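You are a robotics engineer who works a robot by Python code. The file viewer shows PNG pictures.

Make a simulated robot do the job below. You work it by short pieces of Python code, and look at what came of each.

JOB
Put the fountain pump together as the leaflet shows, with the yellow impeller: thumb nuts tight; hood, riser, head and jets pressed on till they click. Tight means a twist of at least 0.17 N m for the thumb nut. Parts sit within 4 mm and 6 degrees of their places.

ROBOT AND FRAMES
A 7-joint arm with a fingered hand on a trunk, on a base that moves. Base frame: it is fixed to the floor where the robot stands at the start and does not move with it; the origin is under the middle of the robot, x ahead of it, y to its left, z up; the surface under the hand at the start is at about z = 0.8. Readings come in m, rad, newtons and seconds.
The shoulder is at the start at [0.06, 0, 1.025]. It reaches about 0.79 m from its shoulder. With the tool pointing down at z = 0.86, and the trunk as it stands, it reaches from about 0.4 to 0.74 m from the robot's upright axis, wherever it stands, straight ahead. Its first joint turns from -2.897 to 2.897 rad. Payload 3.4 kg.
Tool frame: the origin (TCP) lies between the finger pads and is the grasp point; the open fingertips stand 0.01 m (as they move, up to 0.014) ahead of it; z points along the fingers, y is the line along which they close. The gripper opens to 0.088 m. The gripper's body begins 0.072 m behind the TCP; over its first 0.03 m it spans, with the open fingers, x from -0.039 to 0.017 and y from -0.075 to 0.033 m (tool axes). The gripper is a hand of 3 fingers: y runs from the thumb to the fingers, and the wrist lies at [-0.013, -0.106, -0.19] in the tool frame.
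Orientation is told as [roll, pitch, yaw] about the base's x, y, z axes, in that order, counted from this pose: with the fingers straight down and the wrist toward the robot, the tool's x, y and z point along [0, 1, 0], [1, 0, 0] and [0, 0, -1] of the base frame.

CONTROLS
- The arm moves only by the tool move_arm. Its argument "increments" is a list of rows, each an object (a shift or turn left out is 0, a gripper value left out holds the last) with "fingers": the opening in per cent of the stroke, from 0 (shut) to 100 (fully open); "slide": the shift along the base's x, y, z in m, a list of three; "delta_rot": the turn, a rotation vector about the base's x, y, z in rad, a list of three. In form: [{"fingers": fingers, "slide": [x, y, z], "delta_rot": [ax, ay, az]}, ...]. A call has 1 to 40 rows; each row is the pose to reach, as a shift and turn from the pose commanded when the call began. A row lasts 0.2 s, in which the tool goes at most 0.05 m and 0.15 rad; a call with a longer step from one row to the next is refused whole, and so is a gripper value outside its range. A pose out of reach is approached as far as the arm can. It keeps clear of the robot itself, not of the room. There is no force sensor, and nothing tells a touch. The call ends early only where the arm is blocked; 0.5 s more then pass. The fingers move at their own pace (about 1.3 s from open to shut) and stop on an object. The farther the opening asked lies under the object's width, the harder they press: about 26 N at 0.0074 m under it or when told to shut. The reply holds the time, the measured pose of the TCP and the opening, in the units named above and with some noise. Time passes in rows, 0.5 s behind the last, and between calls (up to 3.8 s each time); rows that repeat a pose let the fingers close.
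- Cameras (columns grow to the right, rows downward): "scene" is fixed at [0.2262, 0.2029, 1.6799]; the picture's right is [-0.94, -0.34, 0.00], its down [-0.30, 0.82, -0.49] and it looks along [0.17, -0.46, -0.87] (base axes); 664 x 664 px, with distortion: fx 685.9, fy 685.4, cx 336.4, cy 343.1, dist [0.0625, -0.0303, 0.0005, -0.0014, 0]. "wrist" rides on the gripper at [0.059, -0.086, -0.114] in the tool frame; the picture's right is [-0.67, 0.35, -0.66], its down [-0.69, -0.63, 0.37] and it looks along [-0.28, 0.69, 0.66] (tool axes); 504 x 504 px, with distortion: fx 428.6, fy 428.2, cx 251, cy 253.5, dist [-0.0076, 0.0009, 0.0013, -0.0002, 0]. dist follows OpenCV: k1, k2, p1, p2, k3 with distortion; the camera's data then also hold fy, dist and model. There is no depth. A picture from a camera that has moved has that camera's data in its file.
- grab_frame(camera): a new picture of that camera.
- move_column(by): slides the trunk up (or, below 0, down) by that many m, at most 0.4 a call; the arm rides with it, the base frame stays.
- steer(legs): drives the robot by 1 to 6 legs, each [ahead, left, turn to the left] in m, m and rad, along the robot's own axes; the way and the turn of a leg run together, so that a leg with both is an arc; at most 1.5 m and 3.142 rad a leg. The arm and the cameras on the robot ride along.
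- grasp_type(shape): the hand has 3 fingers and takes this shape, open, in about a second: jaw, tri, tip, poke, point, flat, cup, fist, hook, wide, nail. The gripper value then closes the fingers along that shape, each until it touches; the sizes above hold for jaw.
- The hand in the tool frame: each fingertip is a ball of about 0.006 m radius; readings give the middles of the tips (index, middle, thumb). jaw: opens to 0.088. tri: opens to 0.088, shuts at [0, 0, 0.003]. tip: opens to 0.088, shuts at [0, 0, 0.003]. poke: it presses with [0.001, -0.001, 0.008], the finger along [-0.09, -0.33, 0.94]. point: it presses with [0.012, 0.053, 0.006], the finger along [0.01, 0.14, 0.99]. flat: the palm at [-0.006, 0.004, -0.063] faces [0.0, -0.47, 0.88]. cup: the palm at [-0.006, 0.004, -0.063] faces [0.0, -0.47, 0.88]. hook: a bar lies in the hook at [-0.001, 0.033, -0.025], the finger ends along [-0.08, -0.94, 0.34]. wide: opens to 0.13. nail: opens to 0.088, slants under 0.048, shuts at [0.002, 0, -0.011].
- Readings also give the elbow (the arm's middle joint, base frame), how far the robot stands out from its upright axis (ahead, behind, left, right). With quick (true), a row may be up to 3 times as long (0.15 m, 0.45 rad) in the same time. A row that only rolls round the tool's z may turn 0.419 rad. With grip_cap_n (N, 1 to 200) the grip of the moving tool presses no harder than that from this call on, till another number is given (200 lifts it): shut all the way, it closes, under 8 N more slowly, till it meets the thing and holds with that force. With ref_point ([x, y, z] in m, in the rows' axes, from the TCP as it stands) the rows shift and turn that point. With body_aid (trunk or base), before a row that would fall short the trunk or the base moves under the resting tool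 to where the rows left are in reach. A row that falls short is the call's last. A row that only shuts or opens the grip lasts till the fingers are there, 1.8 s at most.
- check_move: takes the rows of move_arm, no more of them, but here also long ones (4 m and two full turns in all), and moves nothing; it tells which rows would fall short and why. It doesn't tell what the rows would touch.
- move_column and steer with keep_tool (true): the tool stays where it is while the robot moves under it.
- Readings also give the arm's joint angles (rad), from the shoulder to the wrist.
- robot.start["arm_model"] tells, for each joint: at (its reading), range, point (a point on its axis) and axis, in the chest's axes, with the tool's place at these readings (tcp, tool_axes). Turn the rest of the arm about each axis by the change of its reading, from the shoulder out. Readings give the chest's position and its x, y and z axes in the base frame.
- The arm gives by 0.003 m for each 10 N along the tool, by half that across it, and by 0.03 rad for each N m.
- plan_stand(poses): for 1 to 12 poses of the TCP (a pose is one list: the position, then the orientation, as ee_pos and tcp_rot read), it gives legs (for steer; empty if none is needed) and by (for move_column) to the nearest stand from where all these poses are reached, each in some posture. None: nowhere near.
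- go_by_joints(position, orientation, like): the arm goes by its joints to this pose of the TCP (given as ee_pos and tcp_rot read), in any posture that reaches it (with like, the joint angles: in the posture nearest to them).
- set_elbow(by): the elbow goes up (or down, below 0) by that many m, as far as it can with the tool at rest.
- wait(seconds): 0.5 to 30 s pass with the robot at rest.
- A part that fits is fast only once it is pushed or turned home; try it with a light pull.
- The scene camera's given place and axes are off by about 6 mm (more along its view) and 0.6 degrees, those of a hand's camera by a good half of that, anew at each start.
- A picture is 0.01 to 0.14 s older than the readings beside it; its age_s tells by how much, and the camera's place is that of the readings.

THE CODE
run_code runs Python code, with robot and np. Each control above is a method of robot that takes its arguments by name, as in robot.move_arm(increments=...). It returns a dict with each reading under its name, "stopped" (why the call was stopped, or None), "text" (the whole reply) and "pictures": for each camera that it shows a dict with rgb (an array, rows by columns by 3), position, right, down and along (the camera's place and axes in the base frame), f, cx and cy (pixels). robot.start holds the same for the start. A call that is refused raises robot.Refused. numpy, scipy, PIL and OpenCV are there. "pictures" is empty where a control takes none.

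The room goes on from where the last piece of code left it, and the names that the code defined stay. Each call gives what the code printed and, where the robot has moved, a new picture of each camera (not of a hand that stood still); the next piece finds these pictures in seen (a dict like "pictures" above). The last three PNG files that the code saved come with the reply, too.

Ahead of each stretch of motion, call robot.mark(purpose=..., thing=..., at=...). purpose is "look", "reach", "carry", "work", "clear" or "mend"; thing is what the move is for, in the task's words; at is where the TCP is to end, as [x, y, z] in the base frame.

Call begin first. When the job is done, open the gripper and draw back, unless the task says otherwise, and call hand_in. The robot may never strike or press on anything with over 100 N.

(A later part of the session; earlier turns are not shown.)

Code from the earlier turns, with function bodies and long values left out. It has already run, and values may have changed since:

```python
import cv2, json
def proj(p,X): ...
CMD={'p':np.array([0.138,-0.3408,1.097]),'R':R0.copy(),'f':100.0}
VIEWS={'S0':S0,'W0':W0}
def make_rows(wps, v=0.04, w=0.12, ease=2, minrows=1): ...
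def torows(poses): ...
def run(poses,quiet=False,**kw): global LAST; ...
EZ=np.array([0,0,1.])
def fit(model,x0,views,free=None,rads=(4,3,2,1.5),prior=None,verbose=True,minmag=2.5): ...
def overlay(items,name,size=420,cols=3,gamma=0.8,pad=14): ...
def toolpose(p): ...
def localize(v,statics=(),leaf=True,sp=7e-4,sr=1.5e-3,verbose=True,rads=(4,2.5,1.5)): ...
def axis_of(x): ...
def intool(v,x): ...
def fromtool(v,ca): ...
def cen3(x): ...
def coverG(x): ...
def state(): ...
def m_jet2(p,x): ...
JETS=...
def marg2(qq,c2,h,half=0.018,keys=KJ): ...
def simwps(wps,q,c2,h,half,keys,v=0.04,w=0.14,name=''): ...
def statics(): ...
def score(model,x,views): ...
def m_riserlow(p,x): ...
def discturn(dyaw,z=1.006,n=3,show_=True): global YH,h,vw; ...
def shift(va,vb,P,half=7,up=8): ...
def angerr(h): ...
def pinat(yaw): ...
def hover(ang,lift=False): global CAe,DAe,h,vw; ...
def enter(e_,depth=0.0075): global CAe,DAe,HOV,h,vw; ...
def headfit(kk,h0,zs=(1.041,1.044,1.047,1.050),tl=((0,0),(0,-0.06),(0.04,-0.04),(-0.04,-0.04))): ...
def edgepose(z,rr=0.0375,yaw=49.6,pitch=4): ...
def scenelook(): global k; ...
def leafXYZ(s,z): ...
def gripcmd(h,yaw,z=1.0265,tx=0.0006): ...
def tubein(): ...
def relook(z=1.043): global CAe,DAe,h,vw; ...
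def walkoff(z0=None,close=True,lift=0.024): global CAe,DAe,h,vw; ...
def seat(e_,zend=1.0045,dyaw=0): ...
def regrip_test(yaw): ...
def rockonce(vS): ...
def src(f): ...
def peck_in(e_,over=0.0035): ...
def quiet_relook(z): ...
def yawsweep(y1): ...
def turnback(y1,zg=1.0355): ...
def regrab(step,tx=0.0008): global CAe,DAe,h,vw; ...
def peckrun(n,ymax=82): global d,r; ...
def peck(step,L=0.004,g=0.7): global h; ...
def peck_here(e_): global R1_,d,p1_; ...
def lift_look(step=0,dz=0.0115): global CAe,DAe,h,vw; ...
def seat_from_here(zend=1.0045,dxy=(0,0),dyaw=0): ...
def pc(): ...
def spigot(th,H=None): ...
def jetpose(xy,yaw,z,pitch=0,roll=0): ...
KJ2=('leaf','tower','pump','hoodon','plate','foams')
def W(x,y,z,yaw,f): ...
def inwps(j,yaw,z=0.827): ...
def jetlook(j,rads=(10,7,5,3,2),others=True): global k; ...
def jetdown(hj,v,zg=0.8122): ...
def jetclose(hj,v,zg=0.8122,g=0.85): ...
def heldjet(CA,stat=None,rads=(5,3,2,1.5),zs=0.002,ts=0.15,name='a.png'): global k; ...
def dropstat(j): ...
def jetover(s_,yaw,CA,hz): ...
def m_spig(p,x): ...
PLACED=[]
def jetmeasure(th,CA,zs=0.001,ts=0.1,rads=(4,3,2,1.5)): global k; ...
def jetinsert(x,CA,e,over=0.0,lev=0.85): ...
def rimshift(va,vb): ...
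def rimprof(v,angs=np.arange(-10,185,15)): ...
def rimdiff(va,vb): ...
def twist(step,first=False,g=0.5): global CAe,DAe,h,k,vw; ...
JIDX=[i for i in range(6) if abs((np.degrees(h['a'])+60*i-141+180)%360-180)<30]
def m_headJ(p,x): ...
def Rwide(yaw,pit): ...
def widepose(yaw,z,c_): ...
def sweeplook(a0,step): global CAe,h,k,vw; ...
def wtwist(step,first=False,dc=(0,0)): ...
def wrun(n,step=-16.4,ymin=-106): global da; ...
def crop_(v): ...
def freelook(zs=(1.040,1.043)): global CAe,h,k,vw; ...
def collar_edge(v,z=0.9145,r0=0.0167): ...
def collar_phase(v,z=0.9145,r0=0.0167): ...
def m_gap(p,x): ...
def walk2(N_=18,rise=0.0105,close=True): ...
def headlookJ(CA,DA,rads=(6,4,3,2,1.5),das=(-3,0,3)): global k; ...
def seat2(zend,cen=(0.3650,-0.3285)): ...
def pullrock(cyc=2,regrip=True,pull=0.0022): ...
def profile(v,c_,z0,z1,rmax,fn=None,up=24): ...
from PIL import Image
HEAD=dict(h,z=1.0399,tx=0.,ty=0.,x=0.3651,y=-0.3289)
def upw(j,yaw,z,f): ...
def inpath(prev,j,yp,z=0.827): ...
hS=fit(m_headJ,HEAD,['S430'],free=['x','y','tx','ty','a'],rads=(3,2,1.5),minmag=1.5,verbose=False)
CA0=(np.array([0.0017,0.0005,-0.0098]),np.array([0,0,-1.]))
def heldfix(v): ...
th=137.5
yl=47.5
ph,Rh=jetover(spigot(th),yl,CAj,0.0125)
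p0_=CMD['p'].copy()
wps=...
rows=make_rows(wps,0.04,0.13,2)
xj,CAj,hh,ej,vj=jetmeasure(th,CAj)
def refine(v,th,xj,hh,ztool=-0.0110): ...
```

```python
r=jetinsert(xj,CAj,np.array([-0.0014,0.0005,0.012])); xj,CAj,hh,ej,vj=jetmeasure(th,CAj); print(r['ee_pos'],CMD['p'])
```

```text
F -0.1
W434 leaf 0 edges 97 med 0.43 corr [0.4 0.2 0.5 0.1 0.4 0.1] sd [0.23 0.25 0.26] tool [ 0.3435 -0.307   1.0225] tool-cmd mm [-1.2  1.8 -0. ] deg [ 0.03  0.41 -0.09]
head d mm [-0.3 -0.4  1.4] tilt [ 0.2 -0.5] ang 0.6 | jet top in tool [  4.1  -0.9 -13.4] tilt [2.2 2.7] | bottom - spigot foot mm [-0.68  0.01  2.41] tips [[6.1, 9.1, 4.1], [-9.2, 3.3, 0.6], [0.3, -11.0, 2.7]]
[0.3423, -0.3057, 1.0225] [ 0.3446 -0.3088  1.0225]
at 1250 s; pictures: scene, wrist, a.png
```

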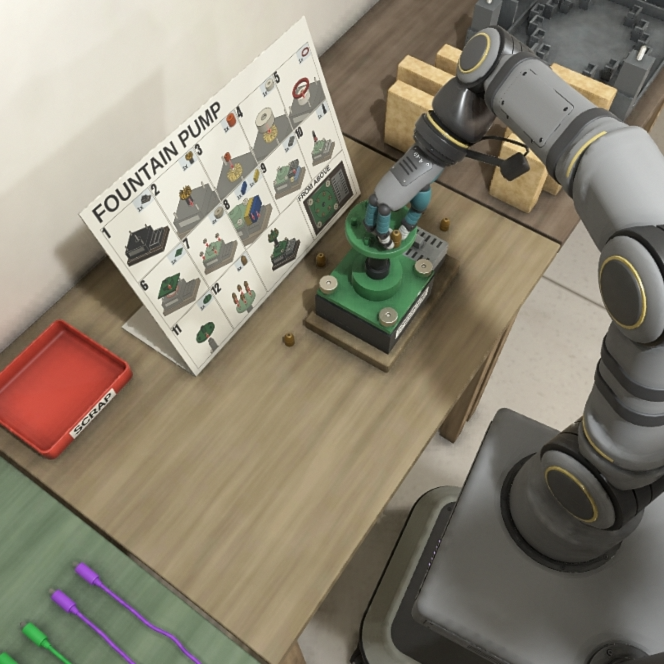

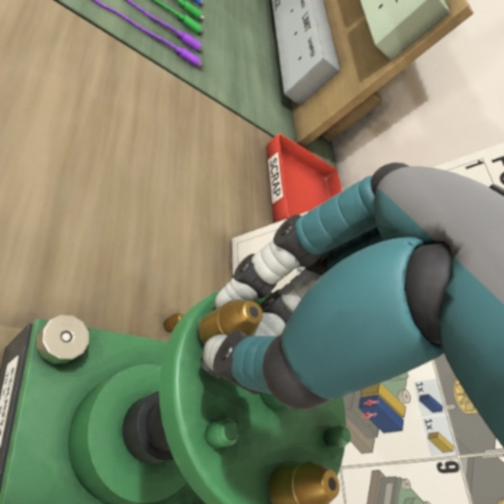

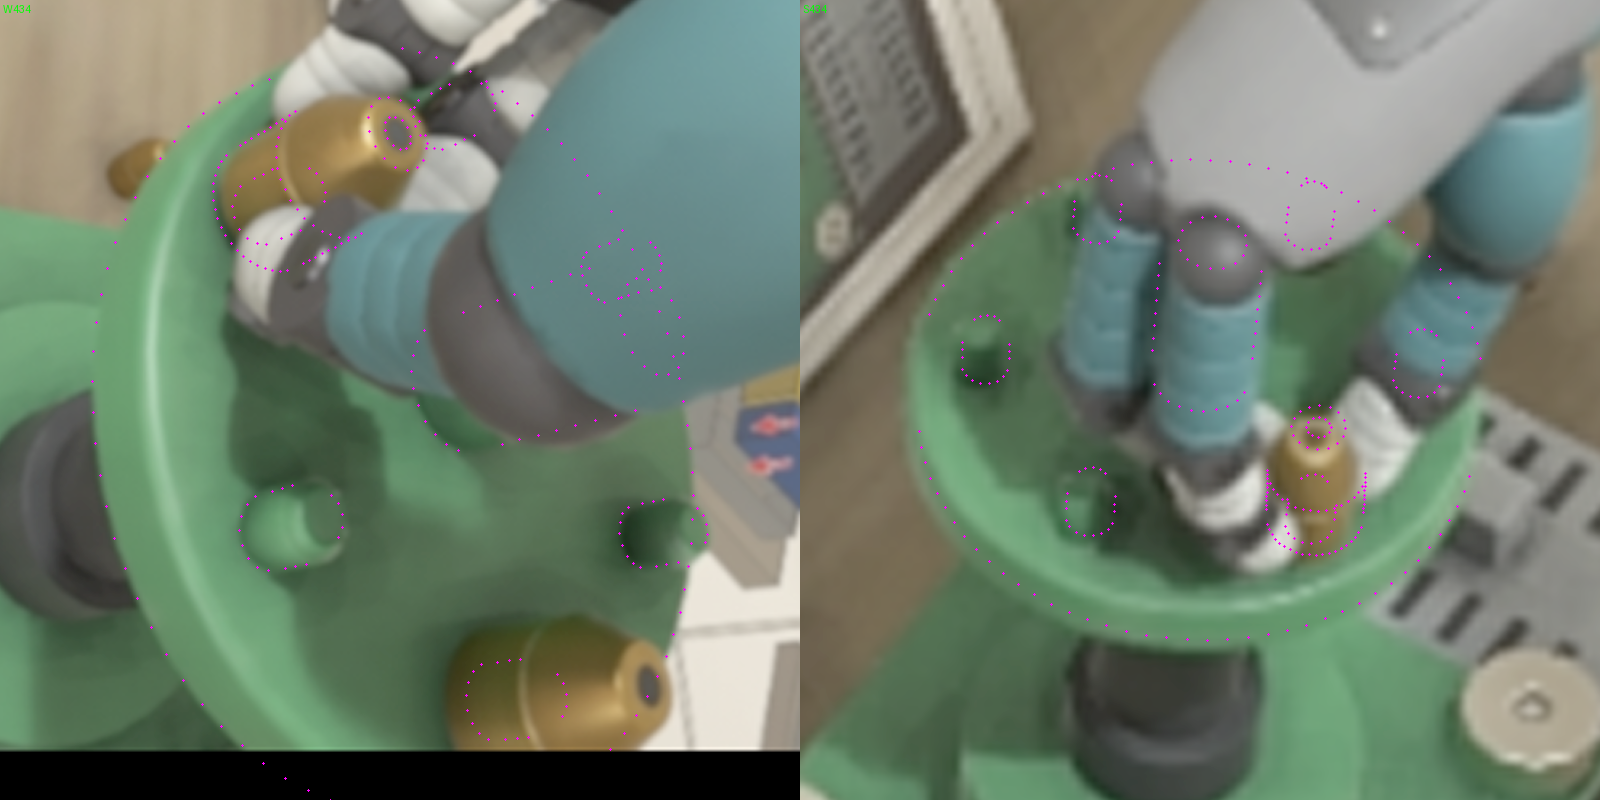

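```python
robot.mark(purpose='work',thing='jet',at=list(np.round(spigot(th)+EZ*0.009,4)))
p0_,Rc=CMD['p'].copy(),CMD['R']
r=run([(p0_-EZ*0.0035,Rc,0),(p0_-EZ*0.0065,Rc,0)],quiet=True); print('F',round((r['ee_pos'][2]-CMD['p'][2])/0.0003,1),r['ee_pos'])
xj,CAj,hh,ej,vj=jetmeasure(th,CAj); vP=vj; print(rimdiff('S430','S'+vj[1:]))
```

```text
F 9.6 [0.3411, -0.3057, 1.0189]
W435 leaf 0 edges 118 med 0.5 corr [ 1.4  0.3  0.6 -0.7  0.5  0.4] sd [0.23 0.23 0.25] tool [ 0.3431 -0.3068  1.019 ] tool-cmd mm [-1.5  1.9  3. ] deg [ 0.02  0.3  -0.04]
head d mm [-1.3  0.1  1.7] tilt [-0.2  0.2] ang 0.4 | jet top in tool [  3.9  -0.8 -13.6] tilt [-1.6  0.8] | bottom - spigot foot mm [ 1.31  0.53 -0.79] tips [[6.2, 9.6, 2.6], [-9.2, 3.3, 0.6], [0.3, -11.0, 2.7]]
[ 1.3 -0.3  1.5 -0.2  0.1  0.2  0.4  0.5  0.6  0.5  0.7 -0.3  0.8]
at 1251 s; pictures: scene, wrist, a.png
```

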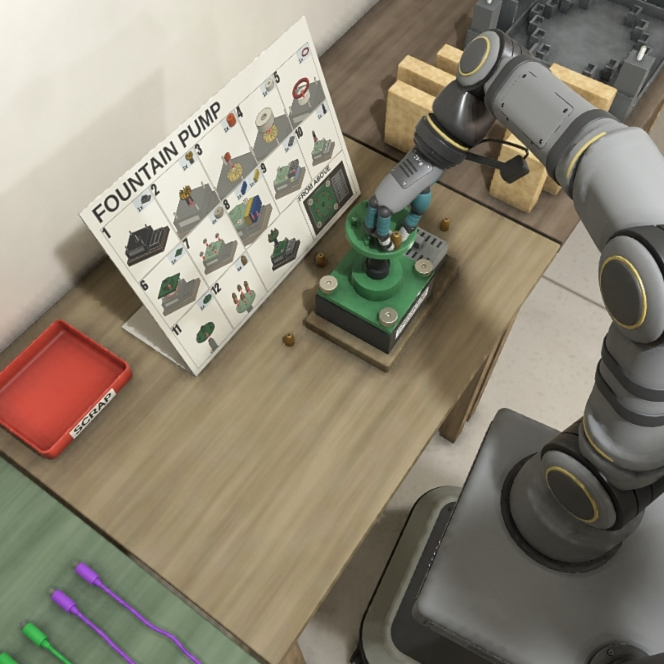

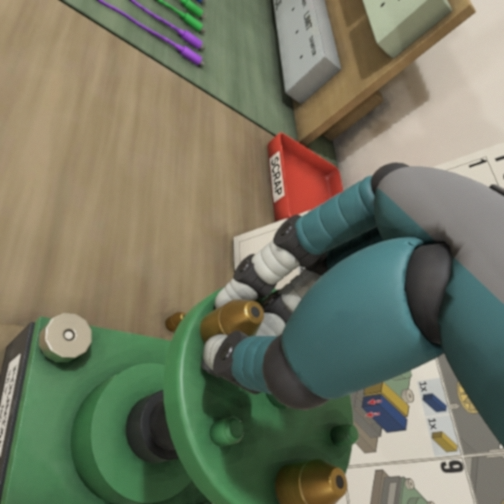

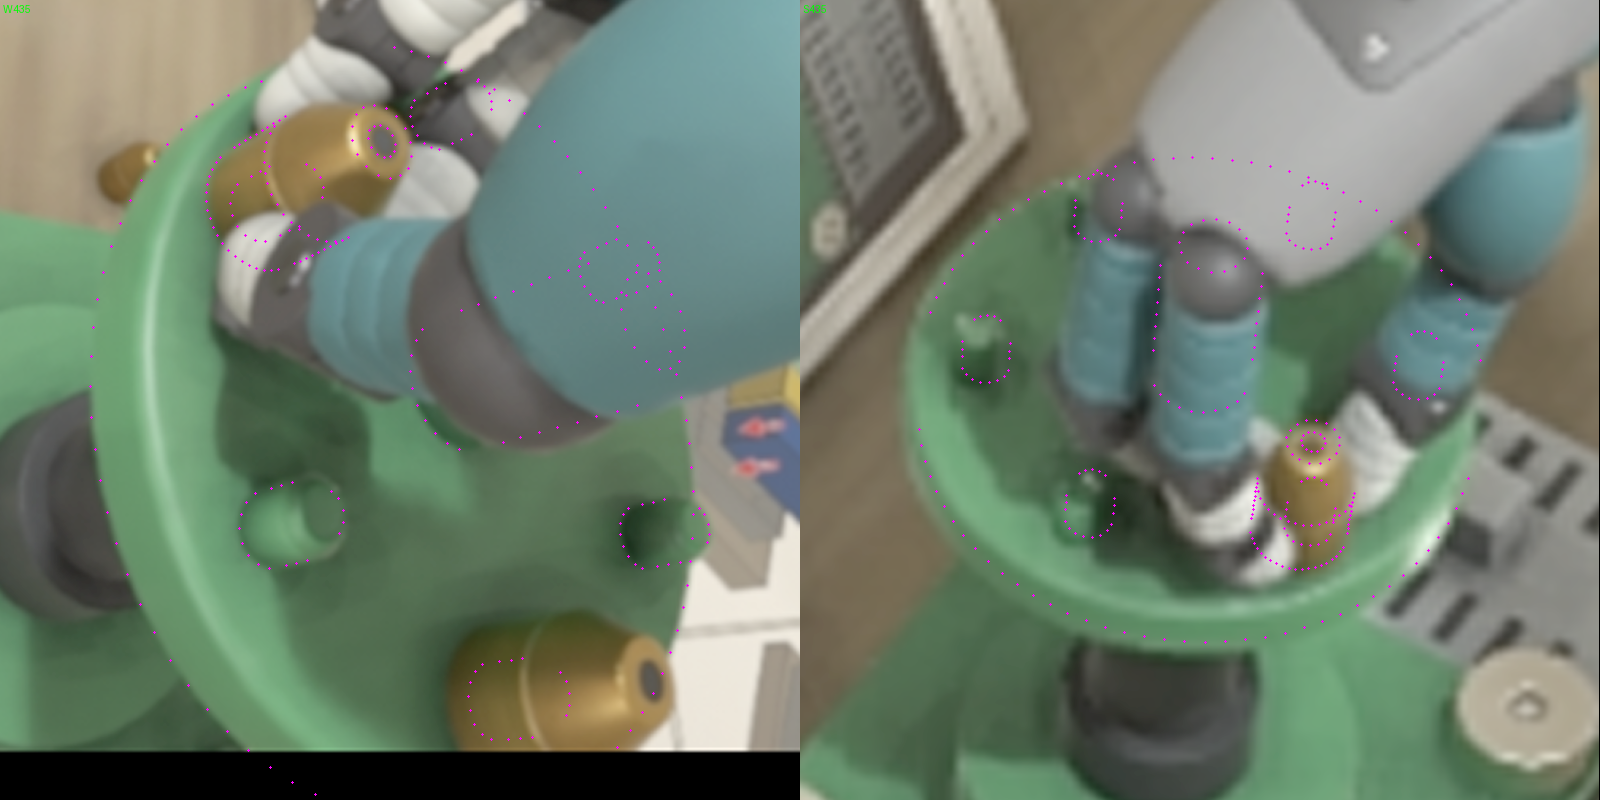

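```python
p0_,Rc=CMD['p'].copy(),CMD['R']
r=run([(p0_+EZ*0.003,Rc,0),(p0_+EZ*0.0058,Rc,0)],quiet=True); print('F',round((r['ee_pos'][2]-CMD['p'][2])/0.0003,1),r['ee_pos'],CMD['p'])
xj,CAj,hh,ej,vj=jetmeasure(th,CAj); print(rimdiff('S430','S'+vj[1:]))
def cmpw(vs,box=(170,270,330,420),sc=4,name='b.png'):
    ims=[np.array(Image.fromarray(np.clip(VIEWS[v]['rgb'],0,255).astype(np.uint8)).crop(box).resize(((box[2]-box[0])*sc,(box[3]-box[1])*sc),Image.BICUBIC)) for v in vs]; Image.fromarray(np.hstack(ims)).save(name)
cmpw(['W434',vP,vj],(150,270,290,460))
```

```text
F -5.1 [0.342, -0.3062, 1.0203] [ 0.3446 -0.3088  1.0218]
W436 leaf 0 edges 114 med 0.49 corr [ 0.8  0.6  0.3 -0.4  0.8  0.3] sd [0.23 0.24 0.24] tool [ 0.3428 -0.3075  1.0199] tool-cmd mm [-1.8  1.2 -1.9] deg [-0.01  0.45 -0.05]
head d mm [-1.6 -0.1  2. ] tilt [-0.6  0.1] ang 0.5 | jet top in tool [  4.5  -1.6 -13.5] tilt [-2.8  0.6] | bottom - spigot foot mm [ 0.48 -0.13 -0.07] tips [[6.1, 9.4, 3.6], [-9.2, 3.3, 0.6], [0.3, -11.0, 2.7]]
[ 1.2 -0.4  1.5 -0.3 -0.2 -0.1  0.1  0.2  0.4  0.2  0.4 -0.2  0.6]
at 1252 s; pictures: scene, wrist, a.png, b.png
```

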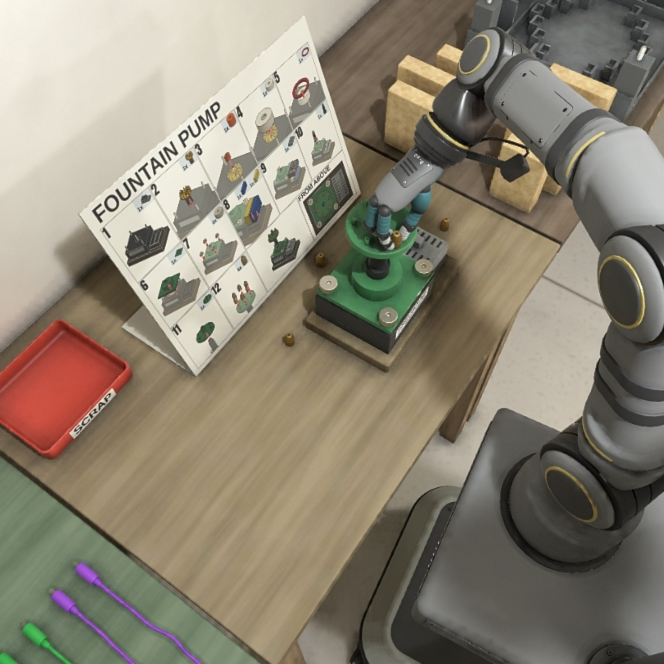

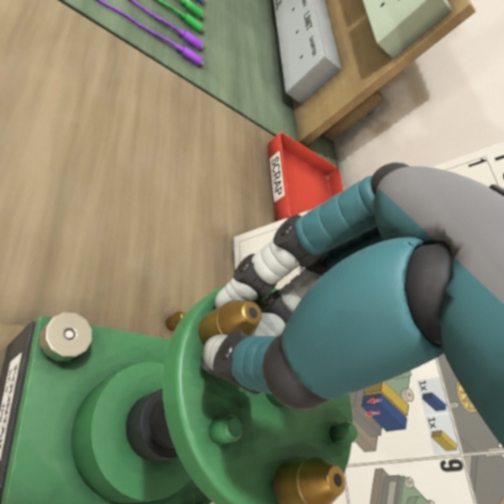

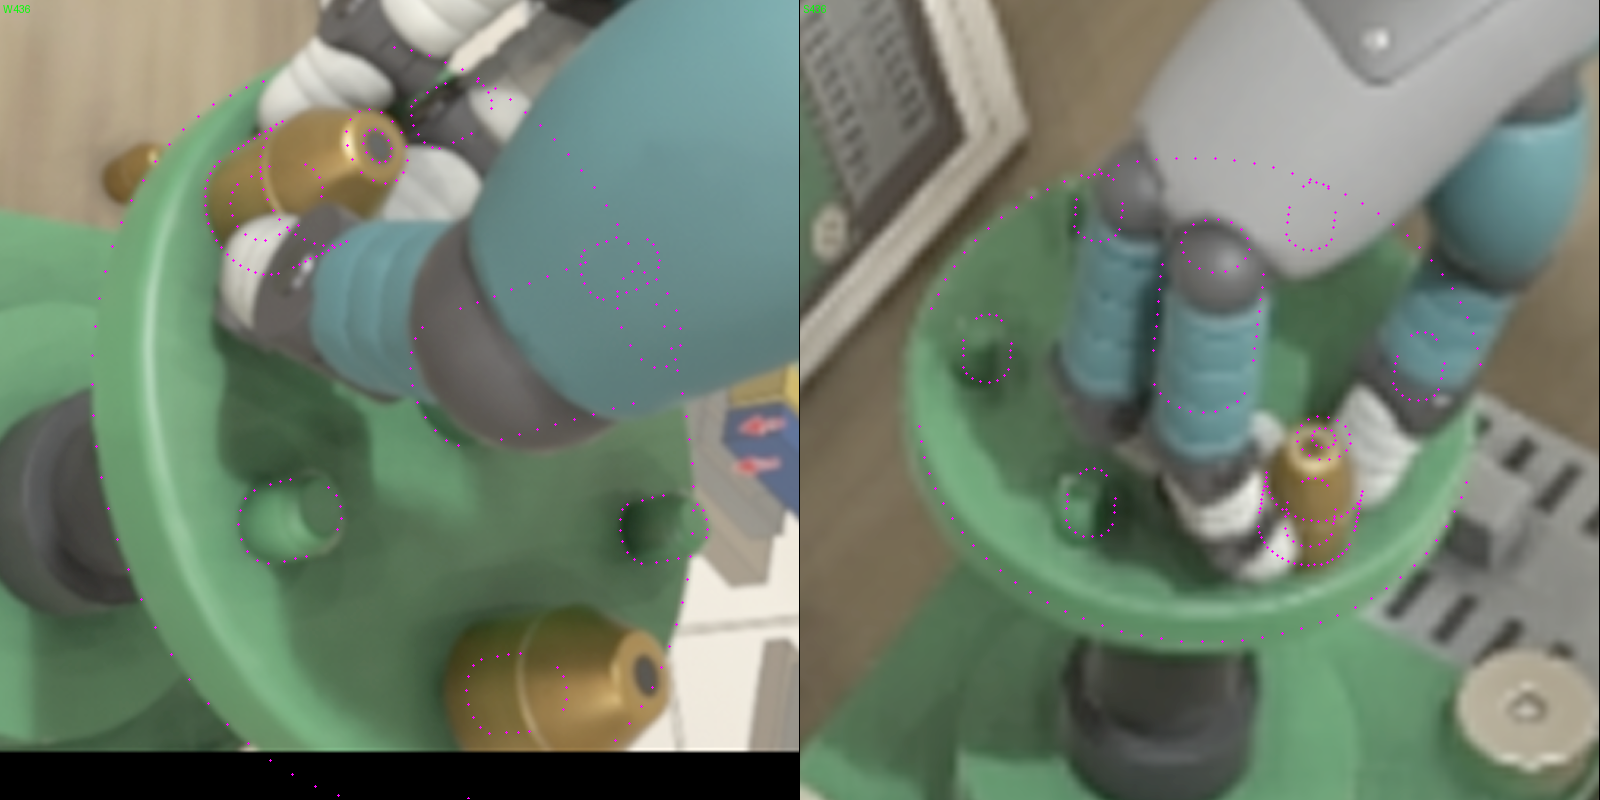

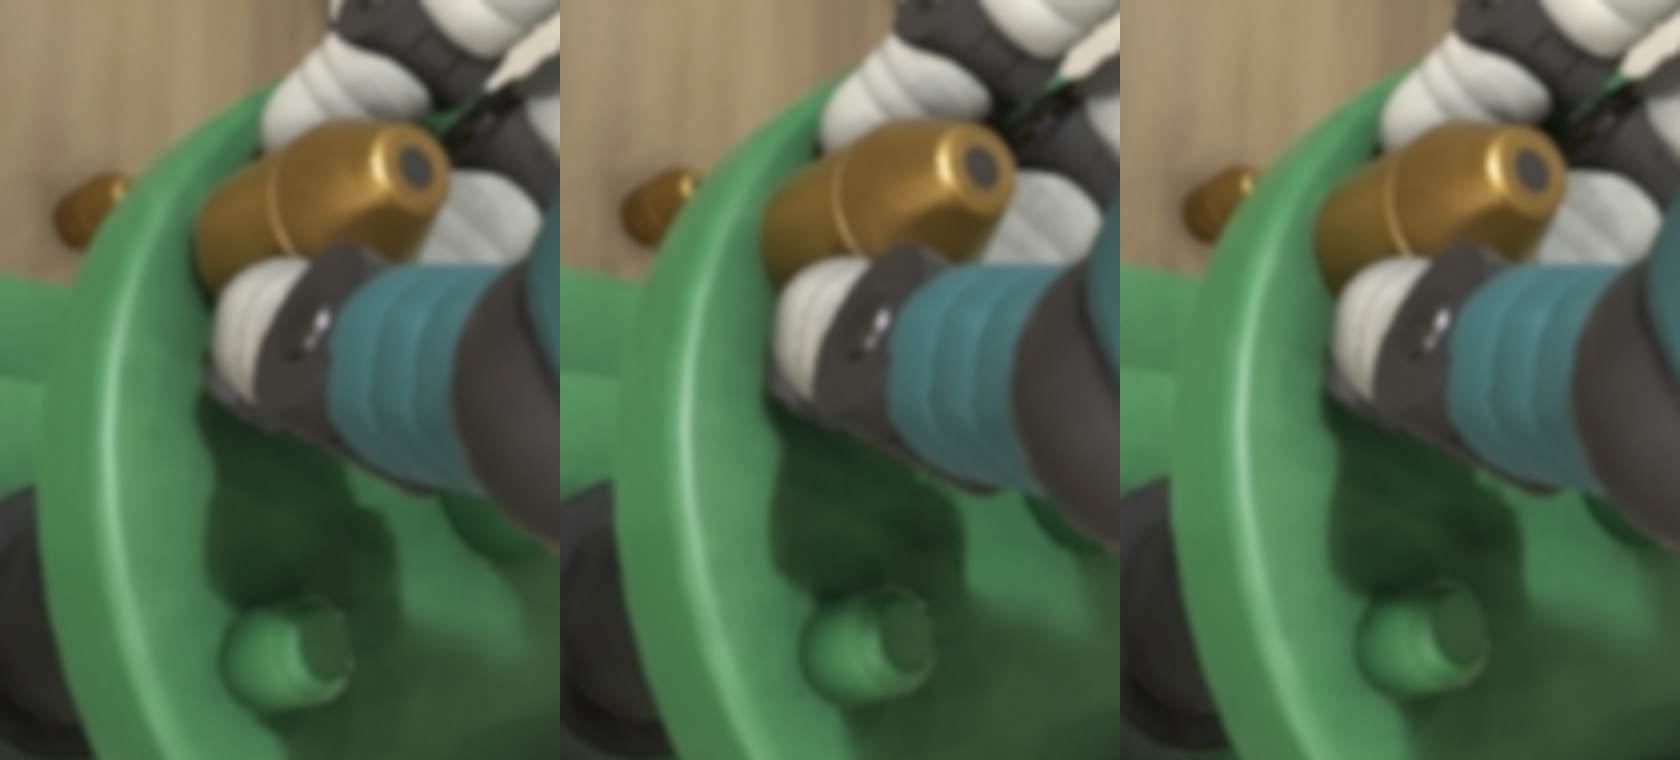

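```python
p0_,Rc=CMD['p'].copy(),CMD['R']; vQ=vj
r=run([(p0_+EZ*0.0016,Rc,0)],quiet=True); print('F',round((r['ee_pos'][2]-CMD['p'][2])/0.0003,1),r['ee_pos'],CMD['p'])
xj,CAj,hh,ej,vj=jetmeasure(th,CAj); print(rimdiff('S430','S'+vj[1:])); cmpw([vP,vQ,vj],(150,270,290,460))
```

```text
F -2.8 [0.343, -0.306, 1.0226] [ 0.3446 -0.3088  1.0234]
W437 leaf 0 edges 100 med 0.49 corr [ 0.3  0.3  0.7 -0.2  0.7  0.2] sd [0.23 0.24 0.25] tool [ 0.3429 -0.3078  1.0212] tool-cmd mm [-1.7  1.  -2.2] deg [-0.04  0.41 -0.04]
head d mm [-0.8 -0.6  2. ] tilt [ 0.1 -0.4] ang 0.7 | jet top in tool [  4.1  -1.9 -13.4] tilt [-2.1 -0.2] | bottom - spigot foot mm [ 0.17 -0.19  0.57] tips [[6.1, 9.0, 4.6], [-9.2, 3.3, 0.6], [0.3, -11.0, 2.7]]
[ 1.4 -0.3  1.7 -0.3 -0.3 -0.3 -0.4 -0.3 -0.2  0.1  0.  -0.3  0.2]
at 1252 s; pictures: scene, wrist, a.png, b.png
```

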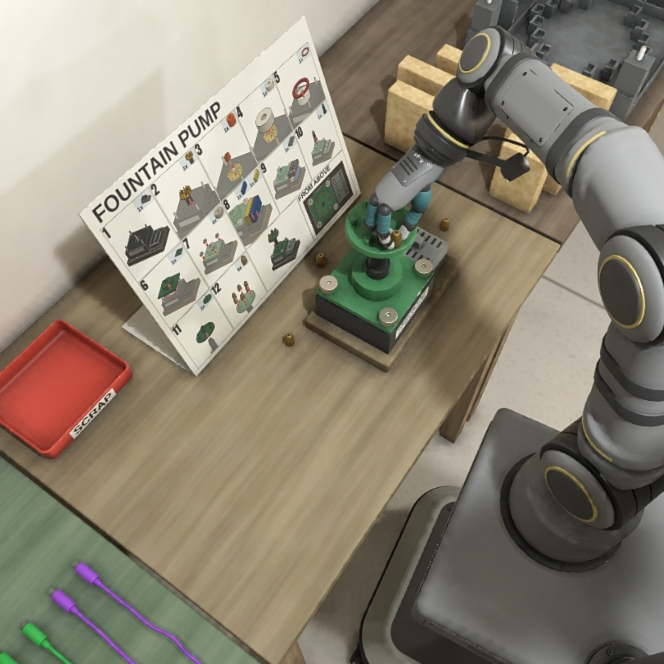

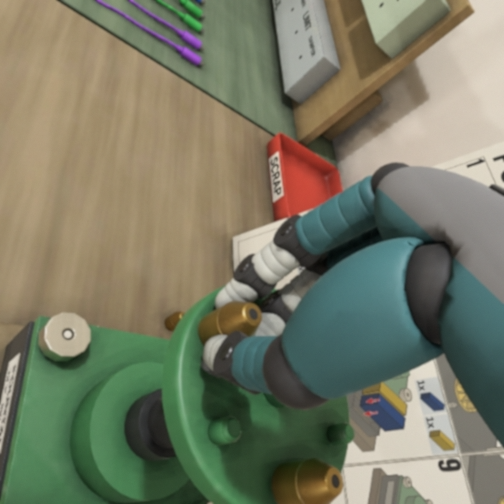

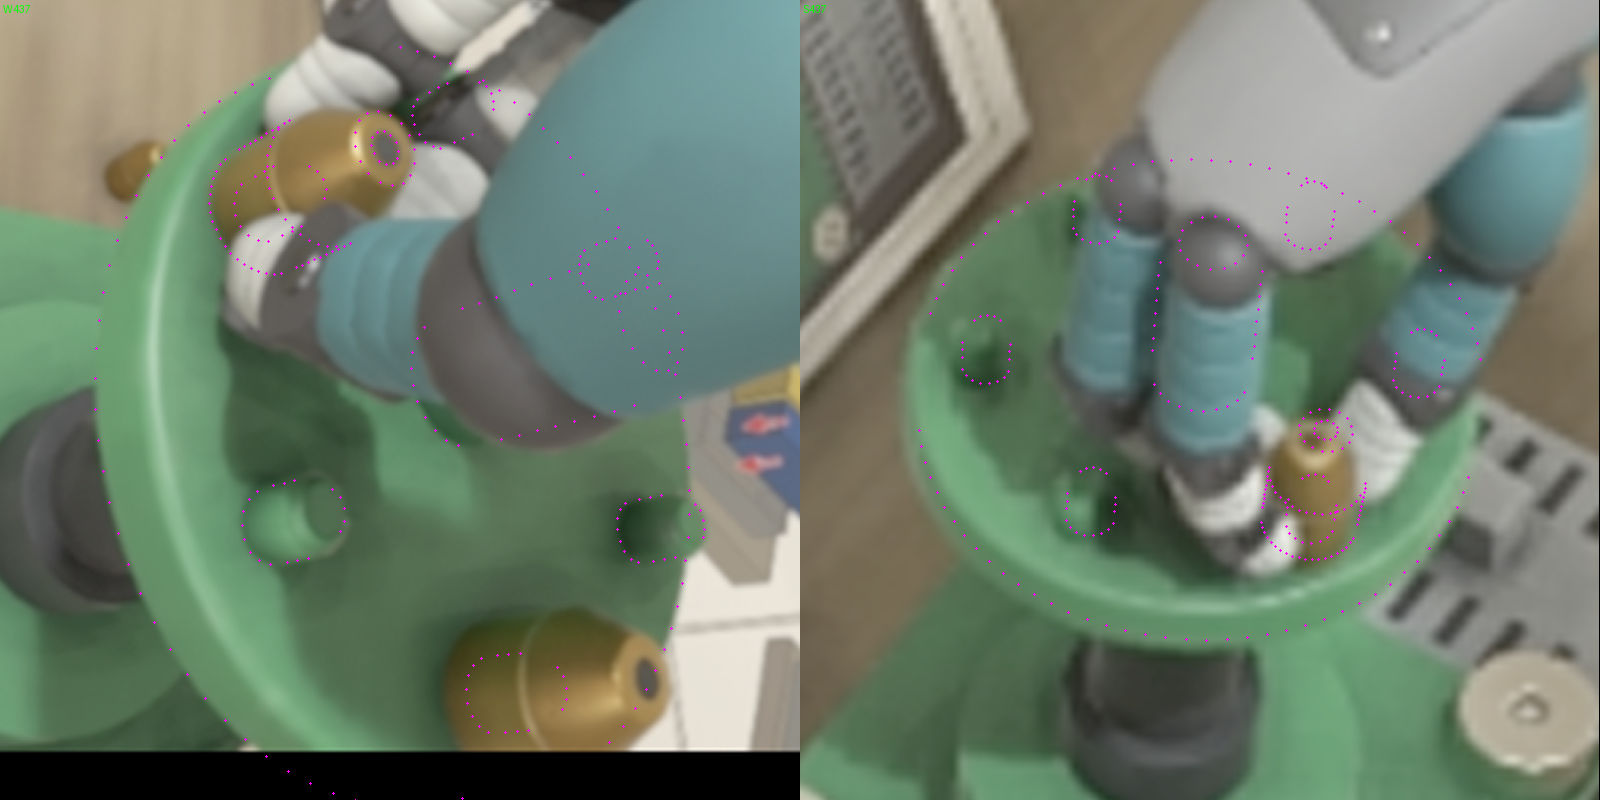

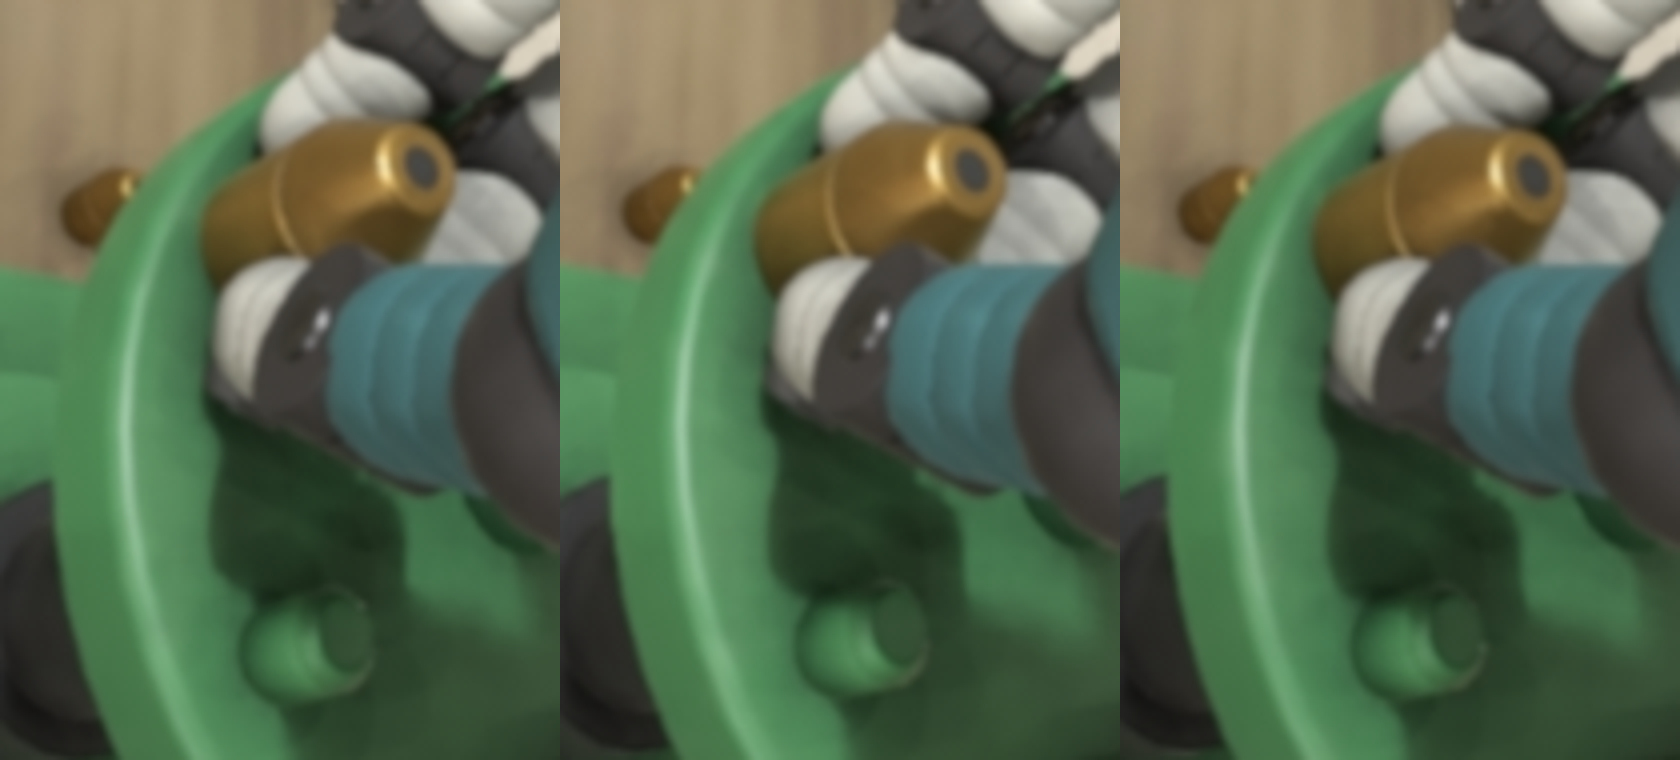

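```python
def jetidx(th):
    G,_=coverG(HEAD); s_=spigot(th)
    return int(np.argmin([np.linalg.norm(np.array(G(HEAD['rc']*np.cos(i*np.pi/3),HEAD['rc']*np.sin(i*np.pi/3),-HEAD['ht']))-s_) for i in range(6)]))
JIDX.append(jetidx(137.5)); PLACED.append(spigot(137.5)); print(JIDX)
def leave(relax=0.003,f=22):
    p0_,Rc=CMD['p'].copy(),CMD['R']
    return [(p0_-EZ*relax,Rc,0),(p0_-EZ*relax,Rc,f),(p0_+EZ*0.008,Rc,f)]
def plan(rel,wps,w=0.135):
    sv=dict(CMD); CMD['p'],CMD['R'],CMD['f']=rel[-1]; rows=make_rows(wps,0.04,w,1); CMD.update(sv)
    c=robot.check_move(increments=torows(rel+rows)); print(c['text'].split('\n')[0],len(rows)); simwps([rel[-1]]+wps,*state(),0.019,KJ2); return rows,c['text'].startswith('every row')
rel=leave(); p0_=CMD['p']; x,y=JETS['JA']; yp=-45
wps=[W(p0_[0],p0_[1],1.052,47.5,24),W(0.375,-0.275,1.07,15,29),W(0.435,-0.243,1.03,-22,29),W(x-0.004,y,0.95,-42,29)]+inwps('JA',yp)
rows,ok=plan(rel,wps)
```

```text
[2, 0]
every row is in reach 17
 17 {'arm': (59, 'tower', 15), 'body': (24, 'pump', 17), 'fing': (-4, 'tower', 1)} lim 0.41 q6 0.45 step 0.42 [ 0.39  0.34  0.35  2.15 -1.39  0.45  1.81]
at 1252 s; pictures: scene, wrist
```

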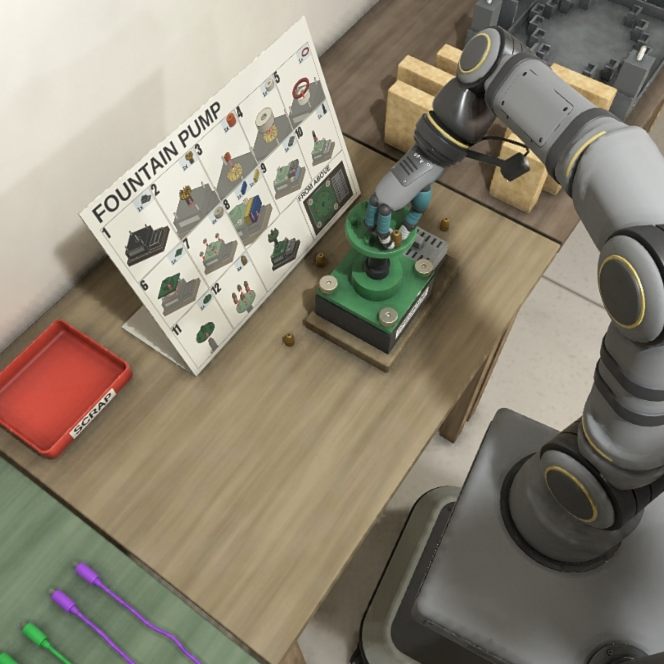

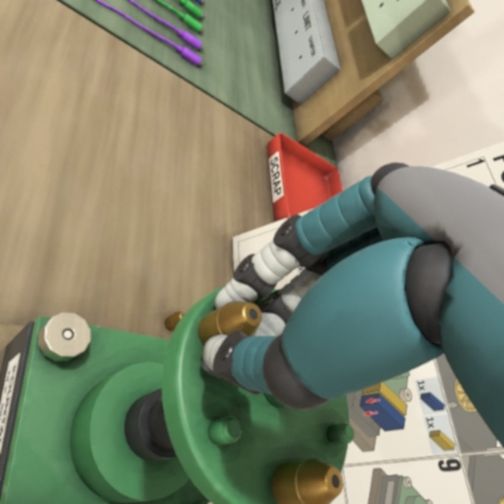

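```python
robot.mark(purpose='clear',thing='jet',at=list(np.round(rel[-1][0],4))); r=run(rel,quiet=True)
robot.mark(purpose='reach',thing='jet',at=[x,y,0.812]); r=run(rows)
hj,vj=jetlook('JA'); print(marg2(*state(),0.019,KJ2))
def headS(S):
    x_=fit(m_headJ,HEAD,[S],free=['x','y','tx','ty','a'],rads=(3,2,1.5),minmag=1.5,verbose=False); print('head',np.round(cen3(x_),4),np.round(np.degrees([x_['tx'],x_['ty']]),1),round(angerr(x_),1),rimdiff('S430',S)); overlay([(S,m_headJ,x_)],'b.png',size=700,gamma=0.7,pad=30); return x_
hS2=headS('S'+vj[1:])
```

```text
t 1257.9 ee [0.4621, -0.2369, 0.8293] rot [  0.3   0.  -44.9] w 0.0234 cmd [ 0.4638 -0.24    0.827 ] stopped None q [0.34, 0.33, 0.291, 2.157, -1.377, 0.433, 1.81]
W438 leaf 0 edges 5 med 0.92 corr [ 0.3 -0.1 -0.1  0.1 -0.1  0.3] sd [0.37 0.68 0.66] tool [ 0.4621 -0.2392  0.8286] tool-cmd mm [-1.7  0.8  1.6] deg [ 0.21 -0.18  0.19]
{'x': (0.4645, 0.0), 'y': (-0.2383, 0.0)} n 68 med 0.23
jet in tool [2.4 1.1 6.6]
{'arm': (66, 'tower'), 'body': (25, 'pump'), 'fing': (15, 'plate')}
head [ 0.3652 -0.3289  1.0399] [-0.6  0.2] 0.8 [-0.1 -0.2 -0.2 -0.1 -0.4 -0.5 -0.4 -0.4 -0.4 -1.2  0.   0.1  0. ]
at 1258 s; pictures: scene, wrist, a.png, b.png
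```

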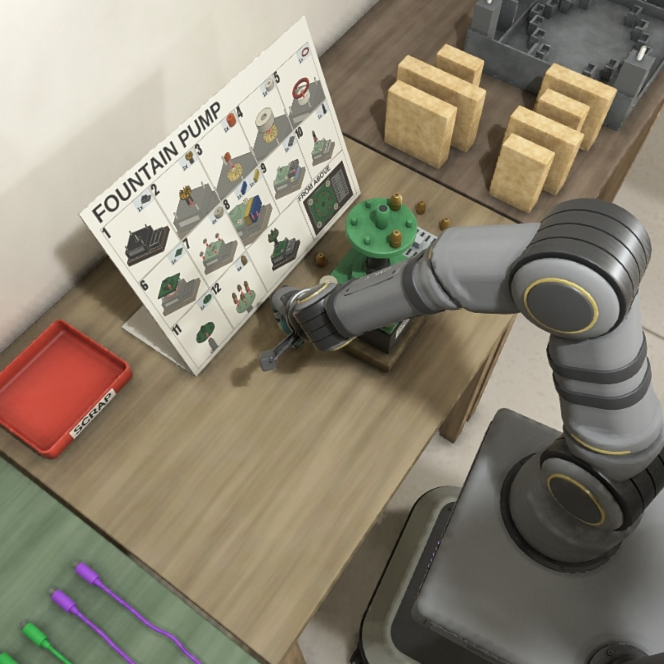

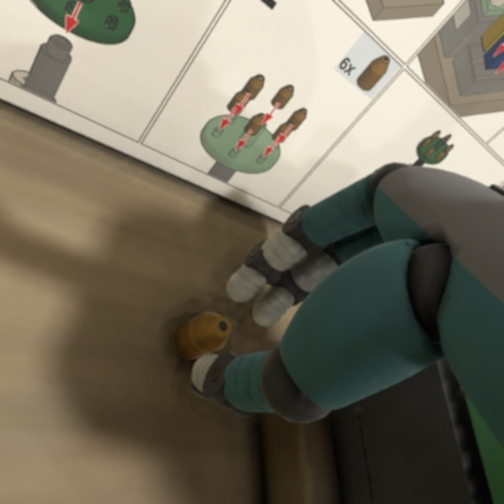

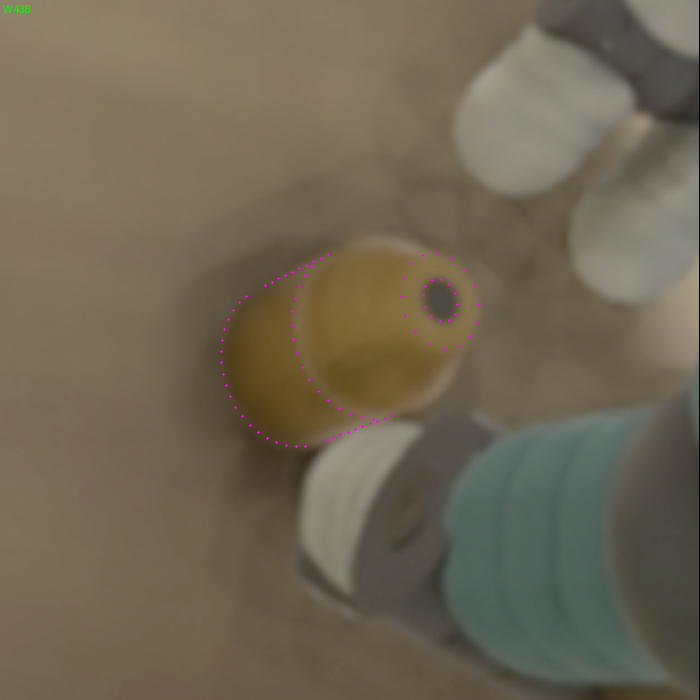

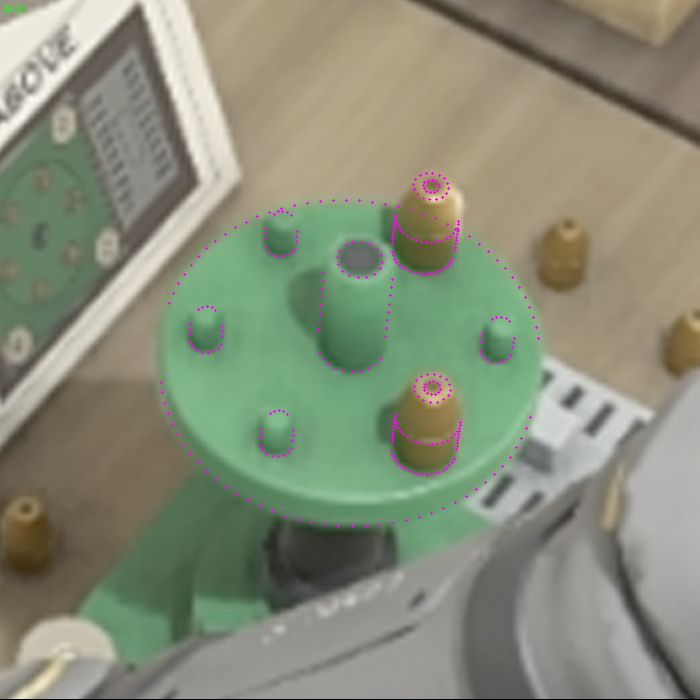

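```python
r=jetdown(hj,vj,0.8128); hj,vj=jetlook('JA',rads=(5,3,2)); print(r['fingertips'],r['ee_pos'],CMD['p'])
```

```text
W439 leaf 0 edges 0 med None corr [0. 0. 0. 0. 0. 0.] sd [0.7 0.7 0.7] tool [ 0.4631 -0.2403  0.8116] tool-cmd mm [-1.9  0.   0.4] deg [ 0.16 -0.2   0.04]
{'x': (0.465, 0.0), 'y': (-0.238, 0.0)} n 73 med 0.49
jet in tool [  3.   -0.3 -10.3]
[[0.0057, 0.0192, 0.0031], [-0.0098, 0.0174, 0.0022], [-0.0002, -0.0186, 0.0032]] [0.4627, -0.238, 0.8118] [ 0.465  -0.2403  0.8112]
at 1259 s; pictures: scene, wrist, a.png
```

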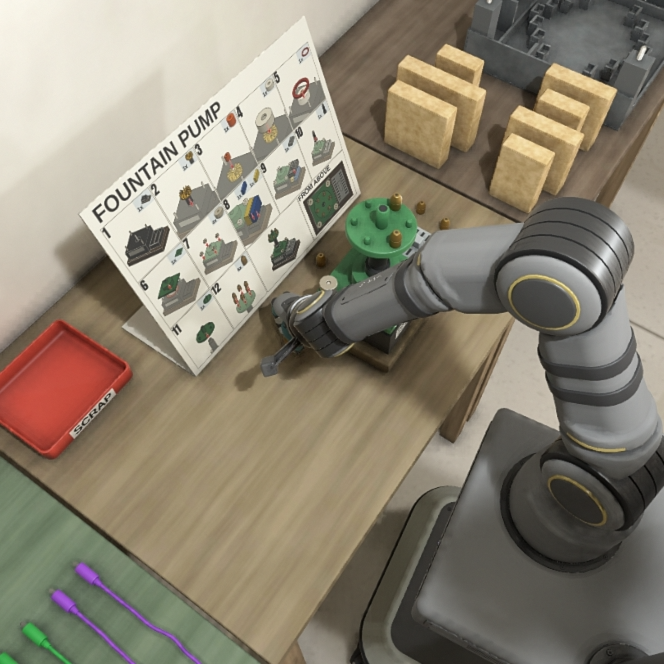

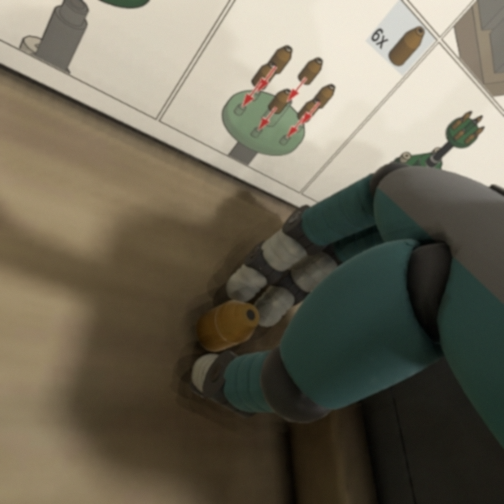

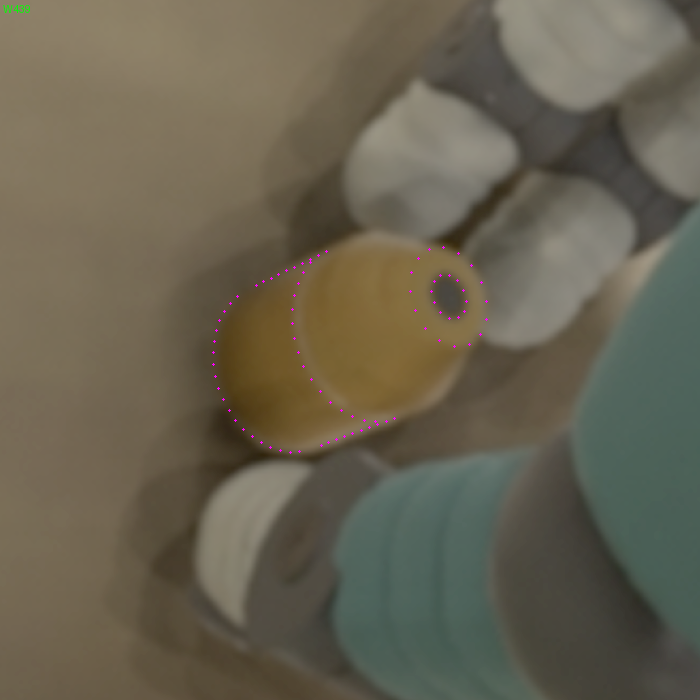

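```python
r=jetclose(hj,vj,0.8126); dropstat('JA')
xj,CAj,vj=heldjet(CA0,zs=0.001); CAj=heldfix(vj); print(r['ee_pos'])
th=77.5; yl=-12.5
ph,Rh=jetover(spigot(th),yl,CAj,0.0125); p0_=CMD['p'].copy()
wps=[(p0_+EZ*0.05,CMD['R'],0),W(0.458,-0.24,0.96,-40,0),W(0.425,-0.255,1.04,-25,0),(ph+np.array([0.008,0.007,0.022]),Rh,0),(ph,Rh,0)]
simwps(wps[:-1],*state(),0.013,KJ2)
rows=make_rows(wps,0.04,0.13,2); print(len(rows)); print(np.round([r_[0] for r_ in rows],3))
```

```text
[[0.0065, 0.0093, 0.003], [-0.0105, 0.0053, 0.0034], [-0.0004, -0.0125, 0.0018]]
{'x': (0.4648, 0.0001), 'y': (-0.2383, 0.0002), 'z': (0.8226, 0.0002), 'tx': (0.0231, 0.0041), 'ty': (0.0284, 0.0059)} n 59 med 0.16
held: top in tool [ 0.7 -0.4 -9.8] axis [ 0.04  -0.003 -0.999] bottom [-0.2 -0.3 12.1]
held [ 0.3  0.1 -9.2] [ 0.035  0.001 -0.999] 36.5
[0.464, -0.2383, 0.8124]
 9 {'arm': (58, 'tower', 2), 'body': (27, 'pump', 1), 'fing': (15, 'tower', 9)} lim 0.42 q6 0.44 step 0.36 [ 0.53 -0.25 -0.01  1.98  0.38  0.85 -0.6 ]
11
[[ 0.466 -0.239  0.824]
 [ 0.466 -0.239  0.849]
 [ 0.465 -0.239  0.886]
 [ 0.462 -0.24   0.923]
 [ 0.458 -0.24   0.96 ]
 [ 0.449 -0.243  0.995]
 [ 0.434 -0.25   1.028]
 [ 0.413 -0.263  1.047]
 [ 0.387 -0.285  1.057]
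 [ 0.376 -0.294  1.048]
 [ 0.373 -0.297  1.036]]
at 1261 s; pictures: scene, wrist, a.png
```

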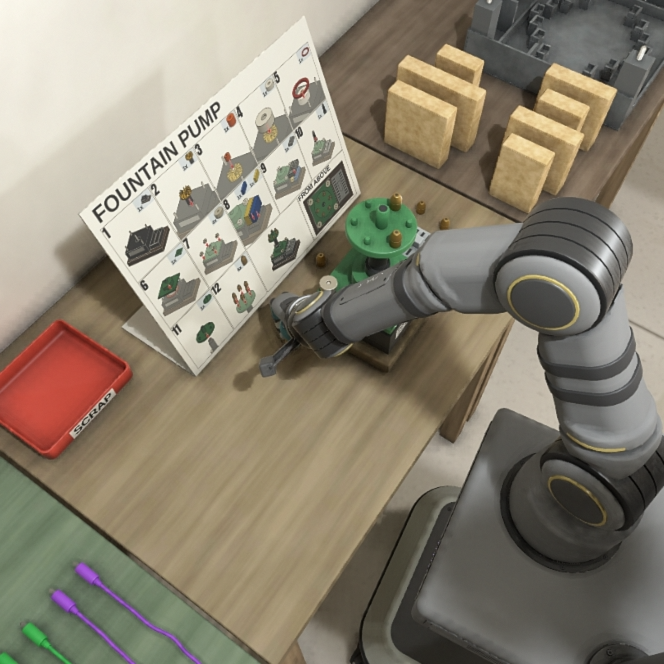

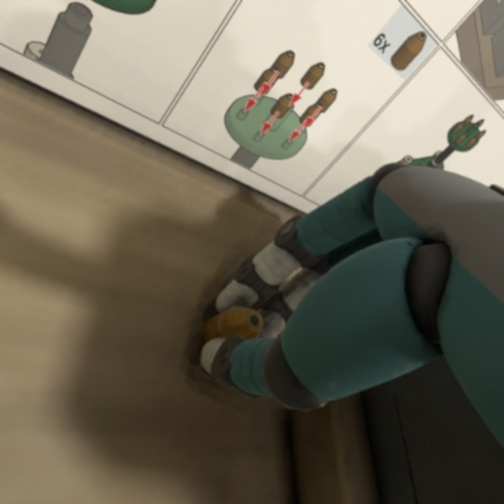

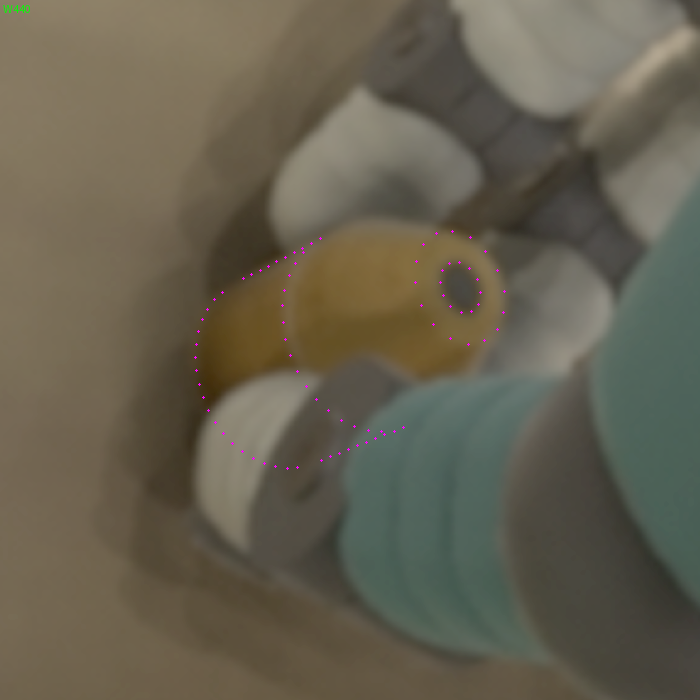

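```python
robot.mark(purpose='carry',thing='jet',at=list(np.round(spigot(th)+EZ*0.011,4)))
r=run(rows); zt=CAj[0][2]; xj,CAj,hh,ej,vj=jetmeasure(th,CAj); hS=hS2
x2,CA2,h2,e2,e1,e3=refine(vj,th,xj,hh,zt-0.0005)
```

```text
t 1263.6 ee [0.3711, -0.2927, 1.0375] rot [  2.2   0.  -12.7] w 0.0057 cmd [ 0.3734 -0.2968  1.036 ] stopped None q [0.428, -0.26, -0.124, 2.063, 0.372, 0.791, -0.623]
W441 leaf 0 edges 83 med 0.82 corr [ 0.2 -0.7  0.3 -1.3  0.   0.1] sd [0.26 0.27 0.32] tool [ 0.3728 -0.2938  1.0377] tool-cmd mm [-0.7  3.   1.7] deg [ 0.16  0.13 -0.13]
head d mm [-0.4  0.6  2.7] tilt [-0.8 -0.8] ang 1.0 | jet top in tool [-0.2  0.6 -9.3] tilt [ 2.7 -2.1] | bottom - spigot foot mm [ 0.37  1.19 11.74] tips [[5.2, 9.1, 2.9], [-8.9, 4.7, 3.3], [-0.4, -12.2, 3.1]]
free e [ 0.37  1.19 11.74] jet tilt [ 2.7 -2.1] in tool [-0.2  0.6 -9.3] head [-0.4  0.6  2.7] [-0.8 -0.8] 1.0 scores 37 20
fixed e [-1.07  3.57 15.57] jet tilt [ 2.6 -1.9] in tool [-0.   0.3 -9.7] head [ 1.  -1.1  0. ] [0.  0.1] 0.6 scores 37 21
scene e [-1.51  3.73 15.56]
at 1264 s; pictures: scene, wrist, a.png
```

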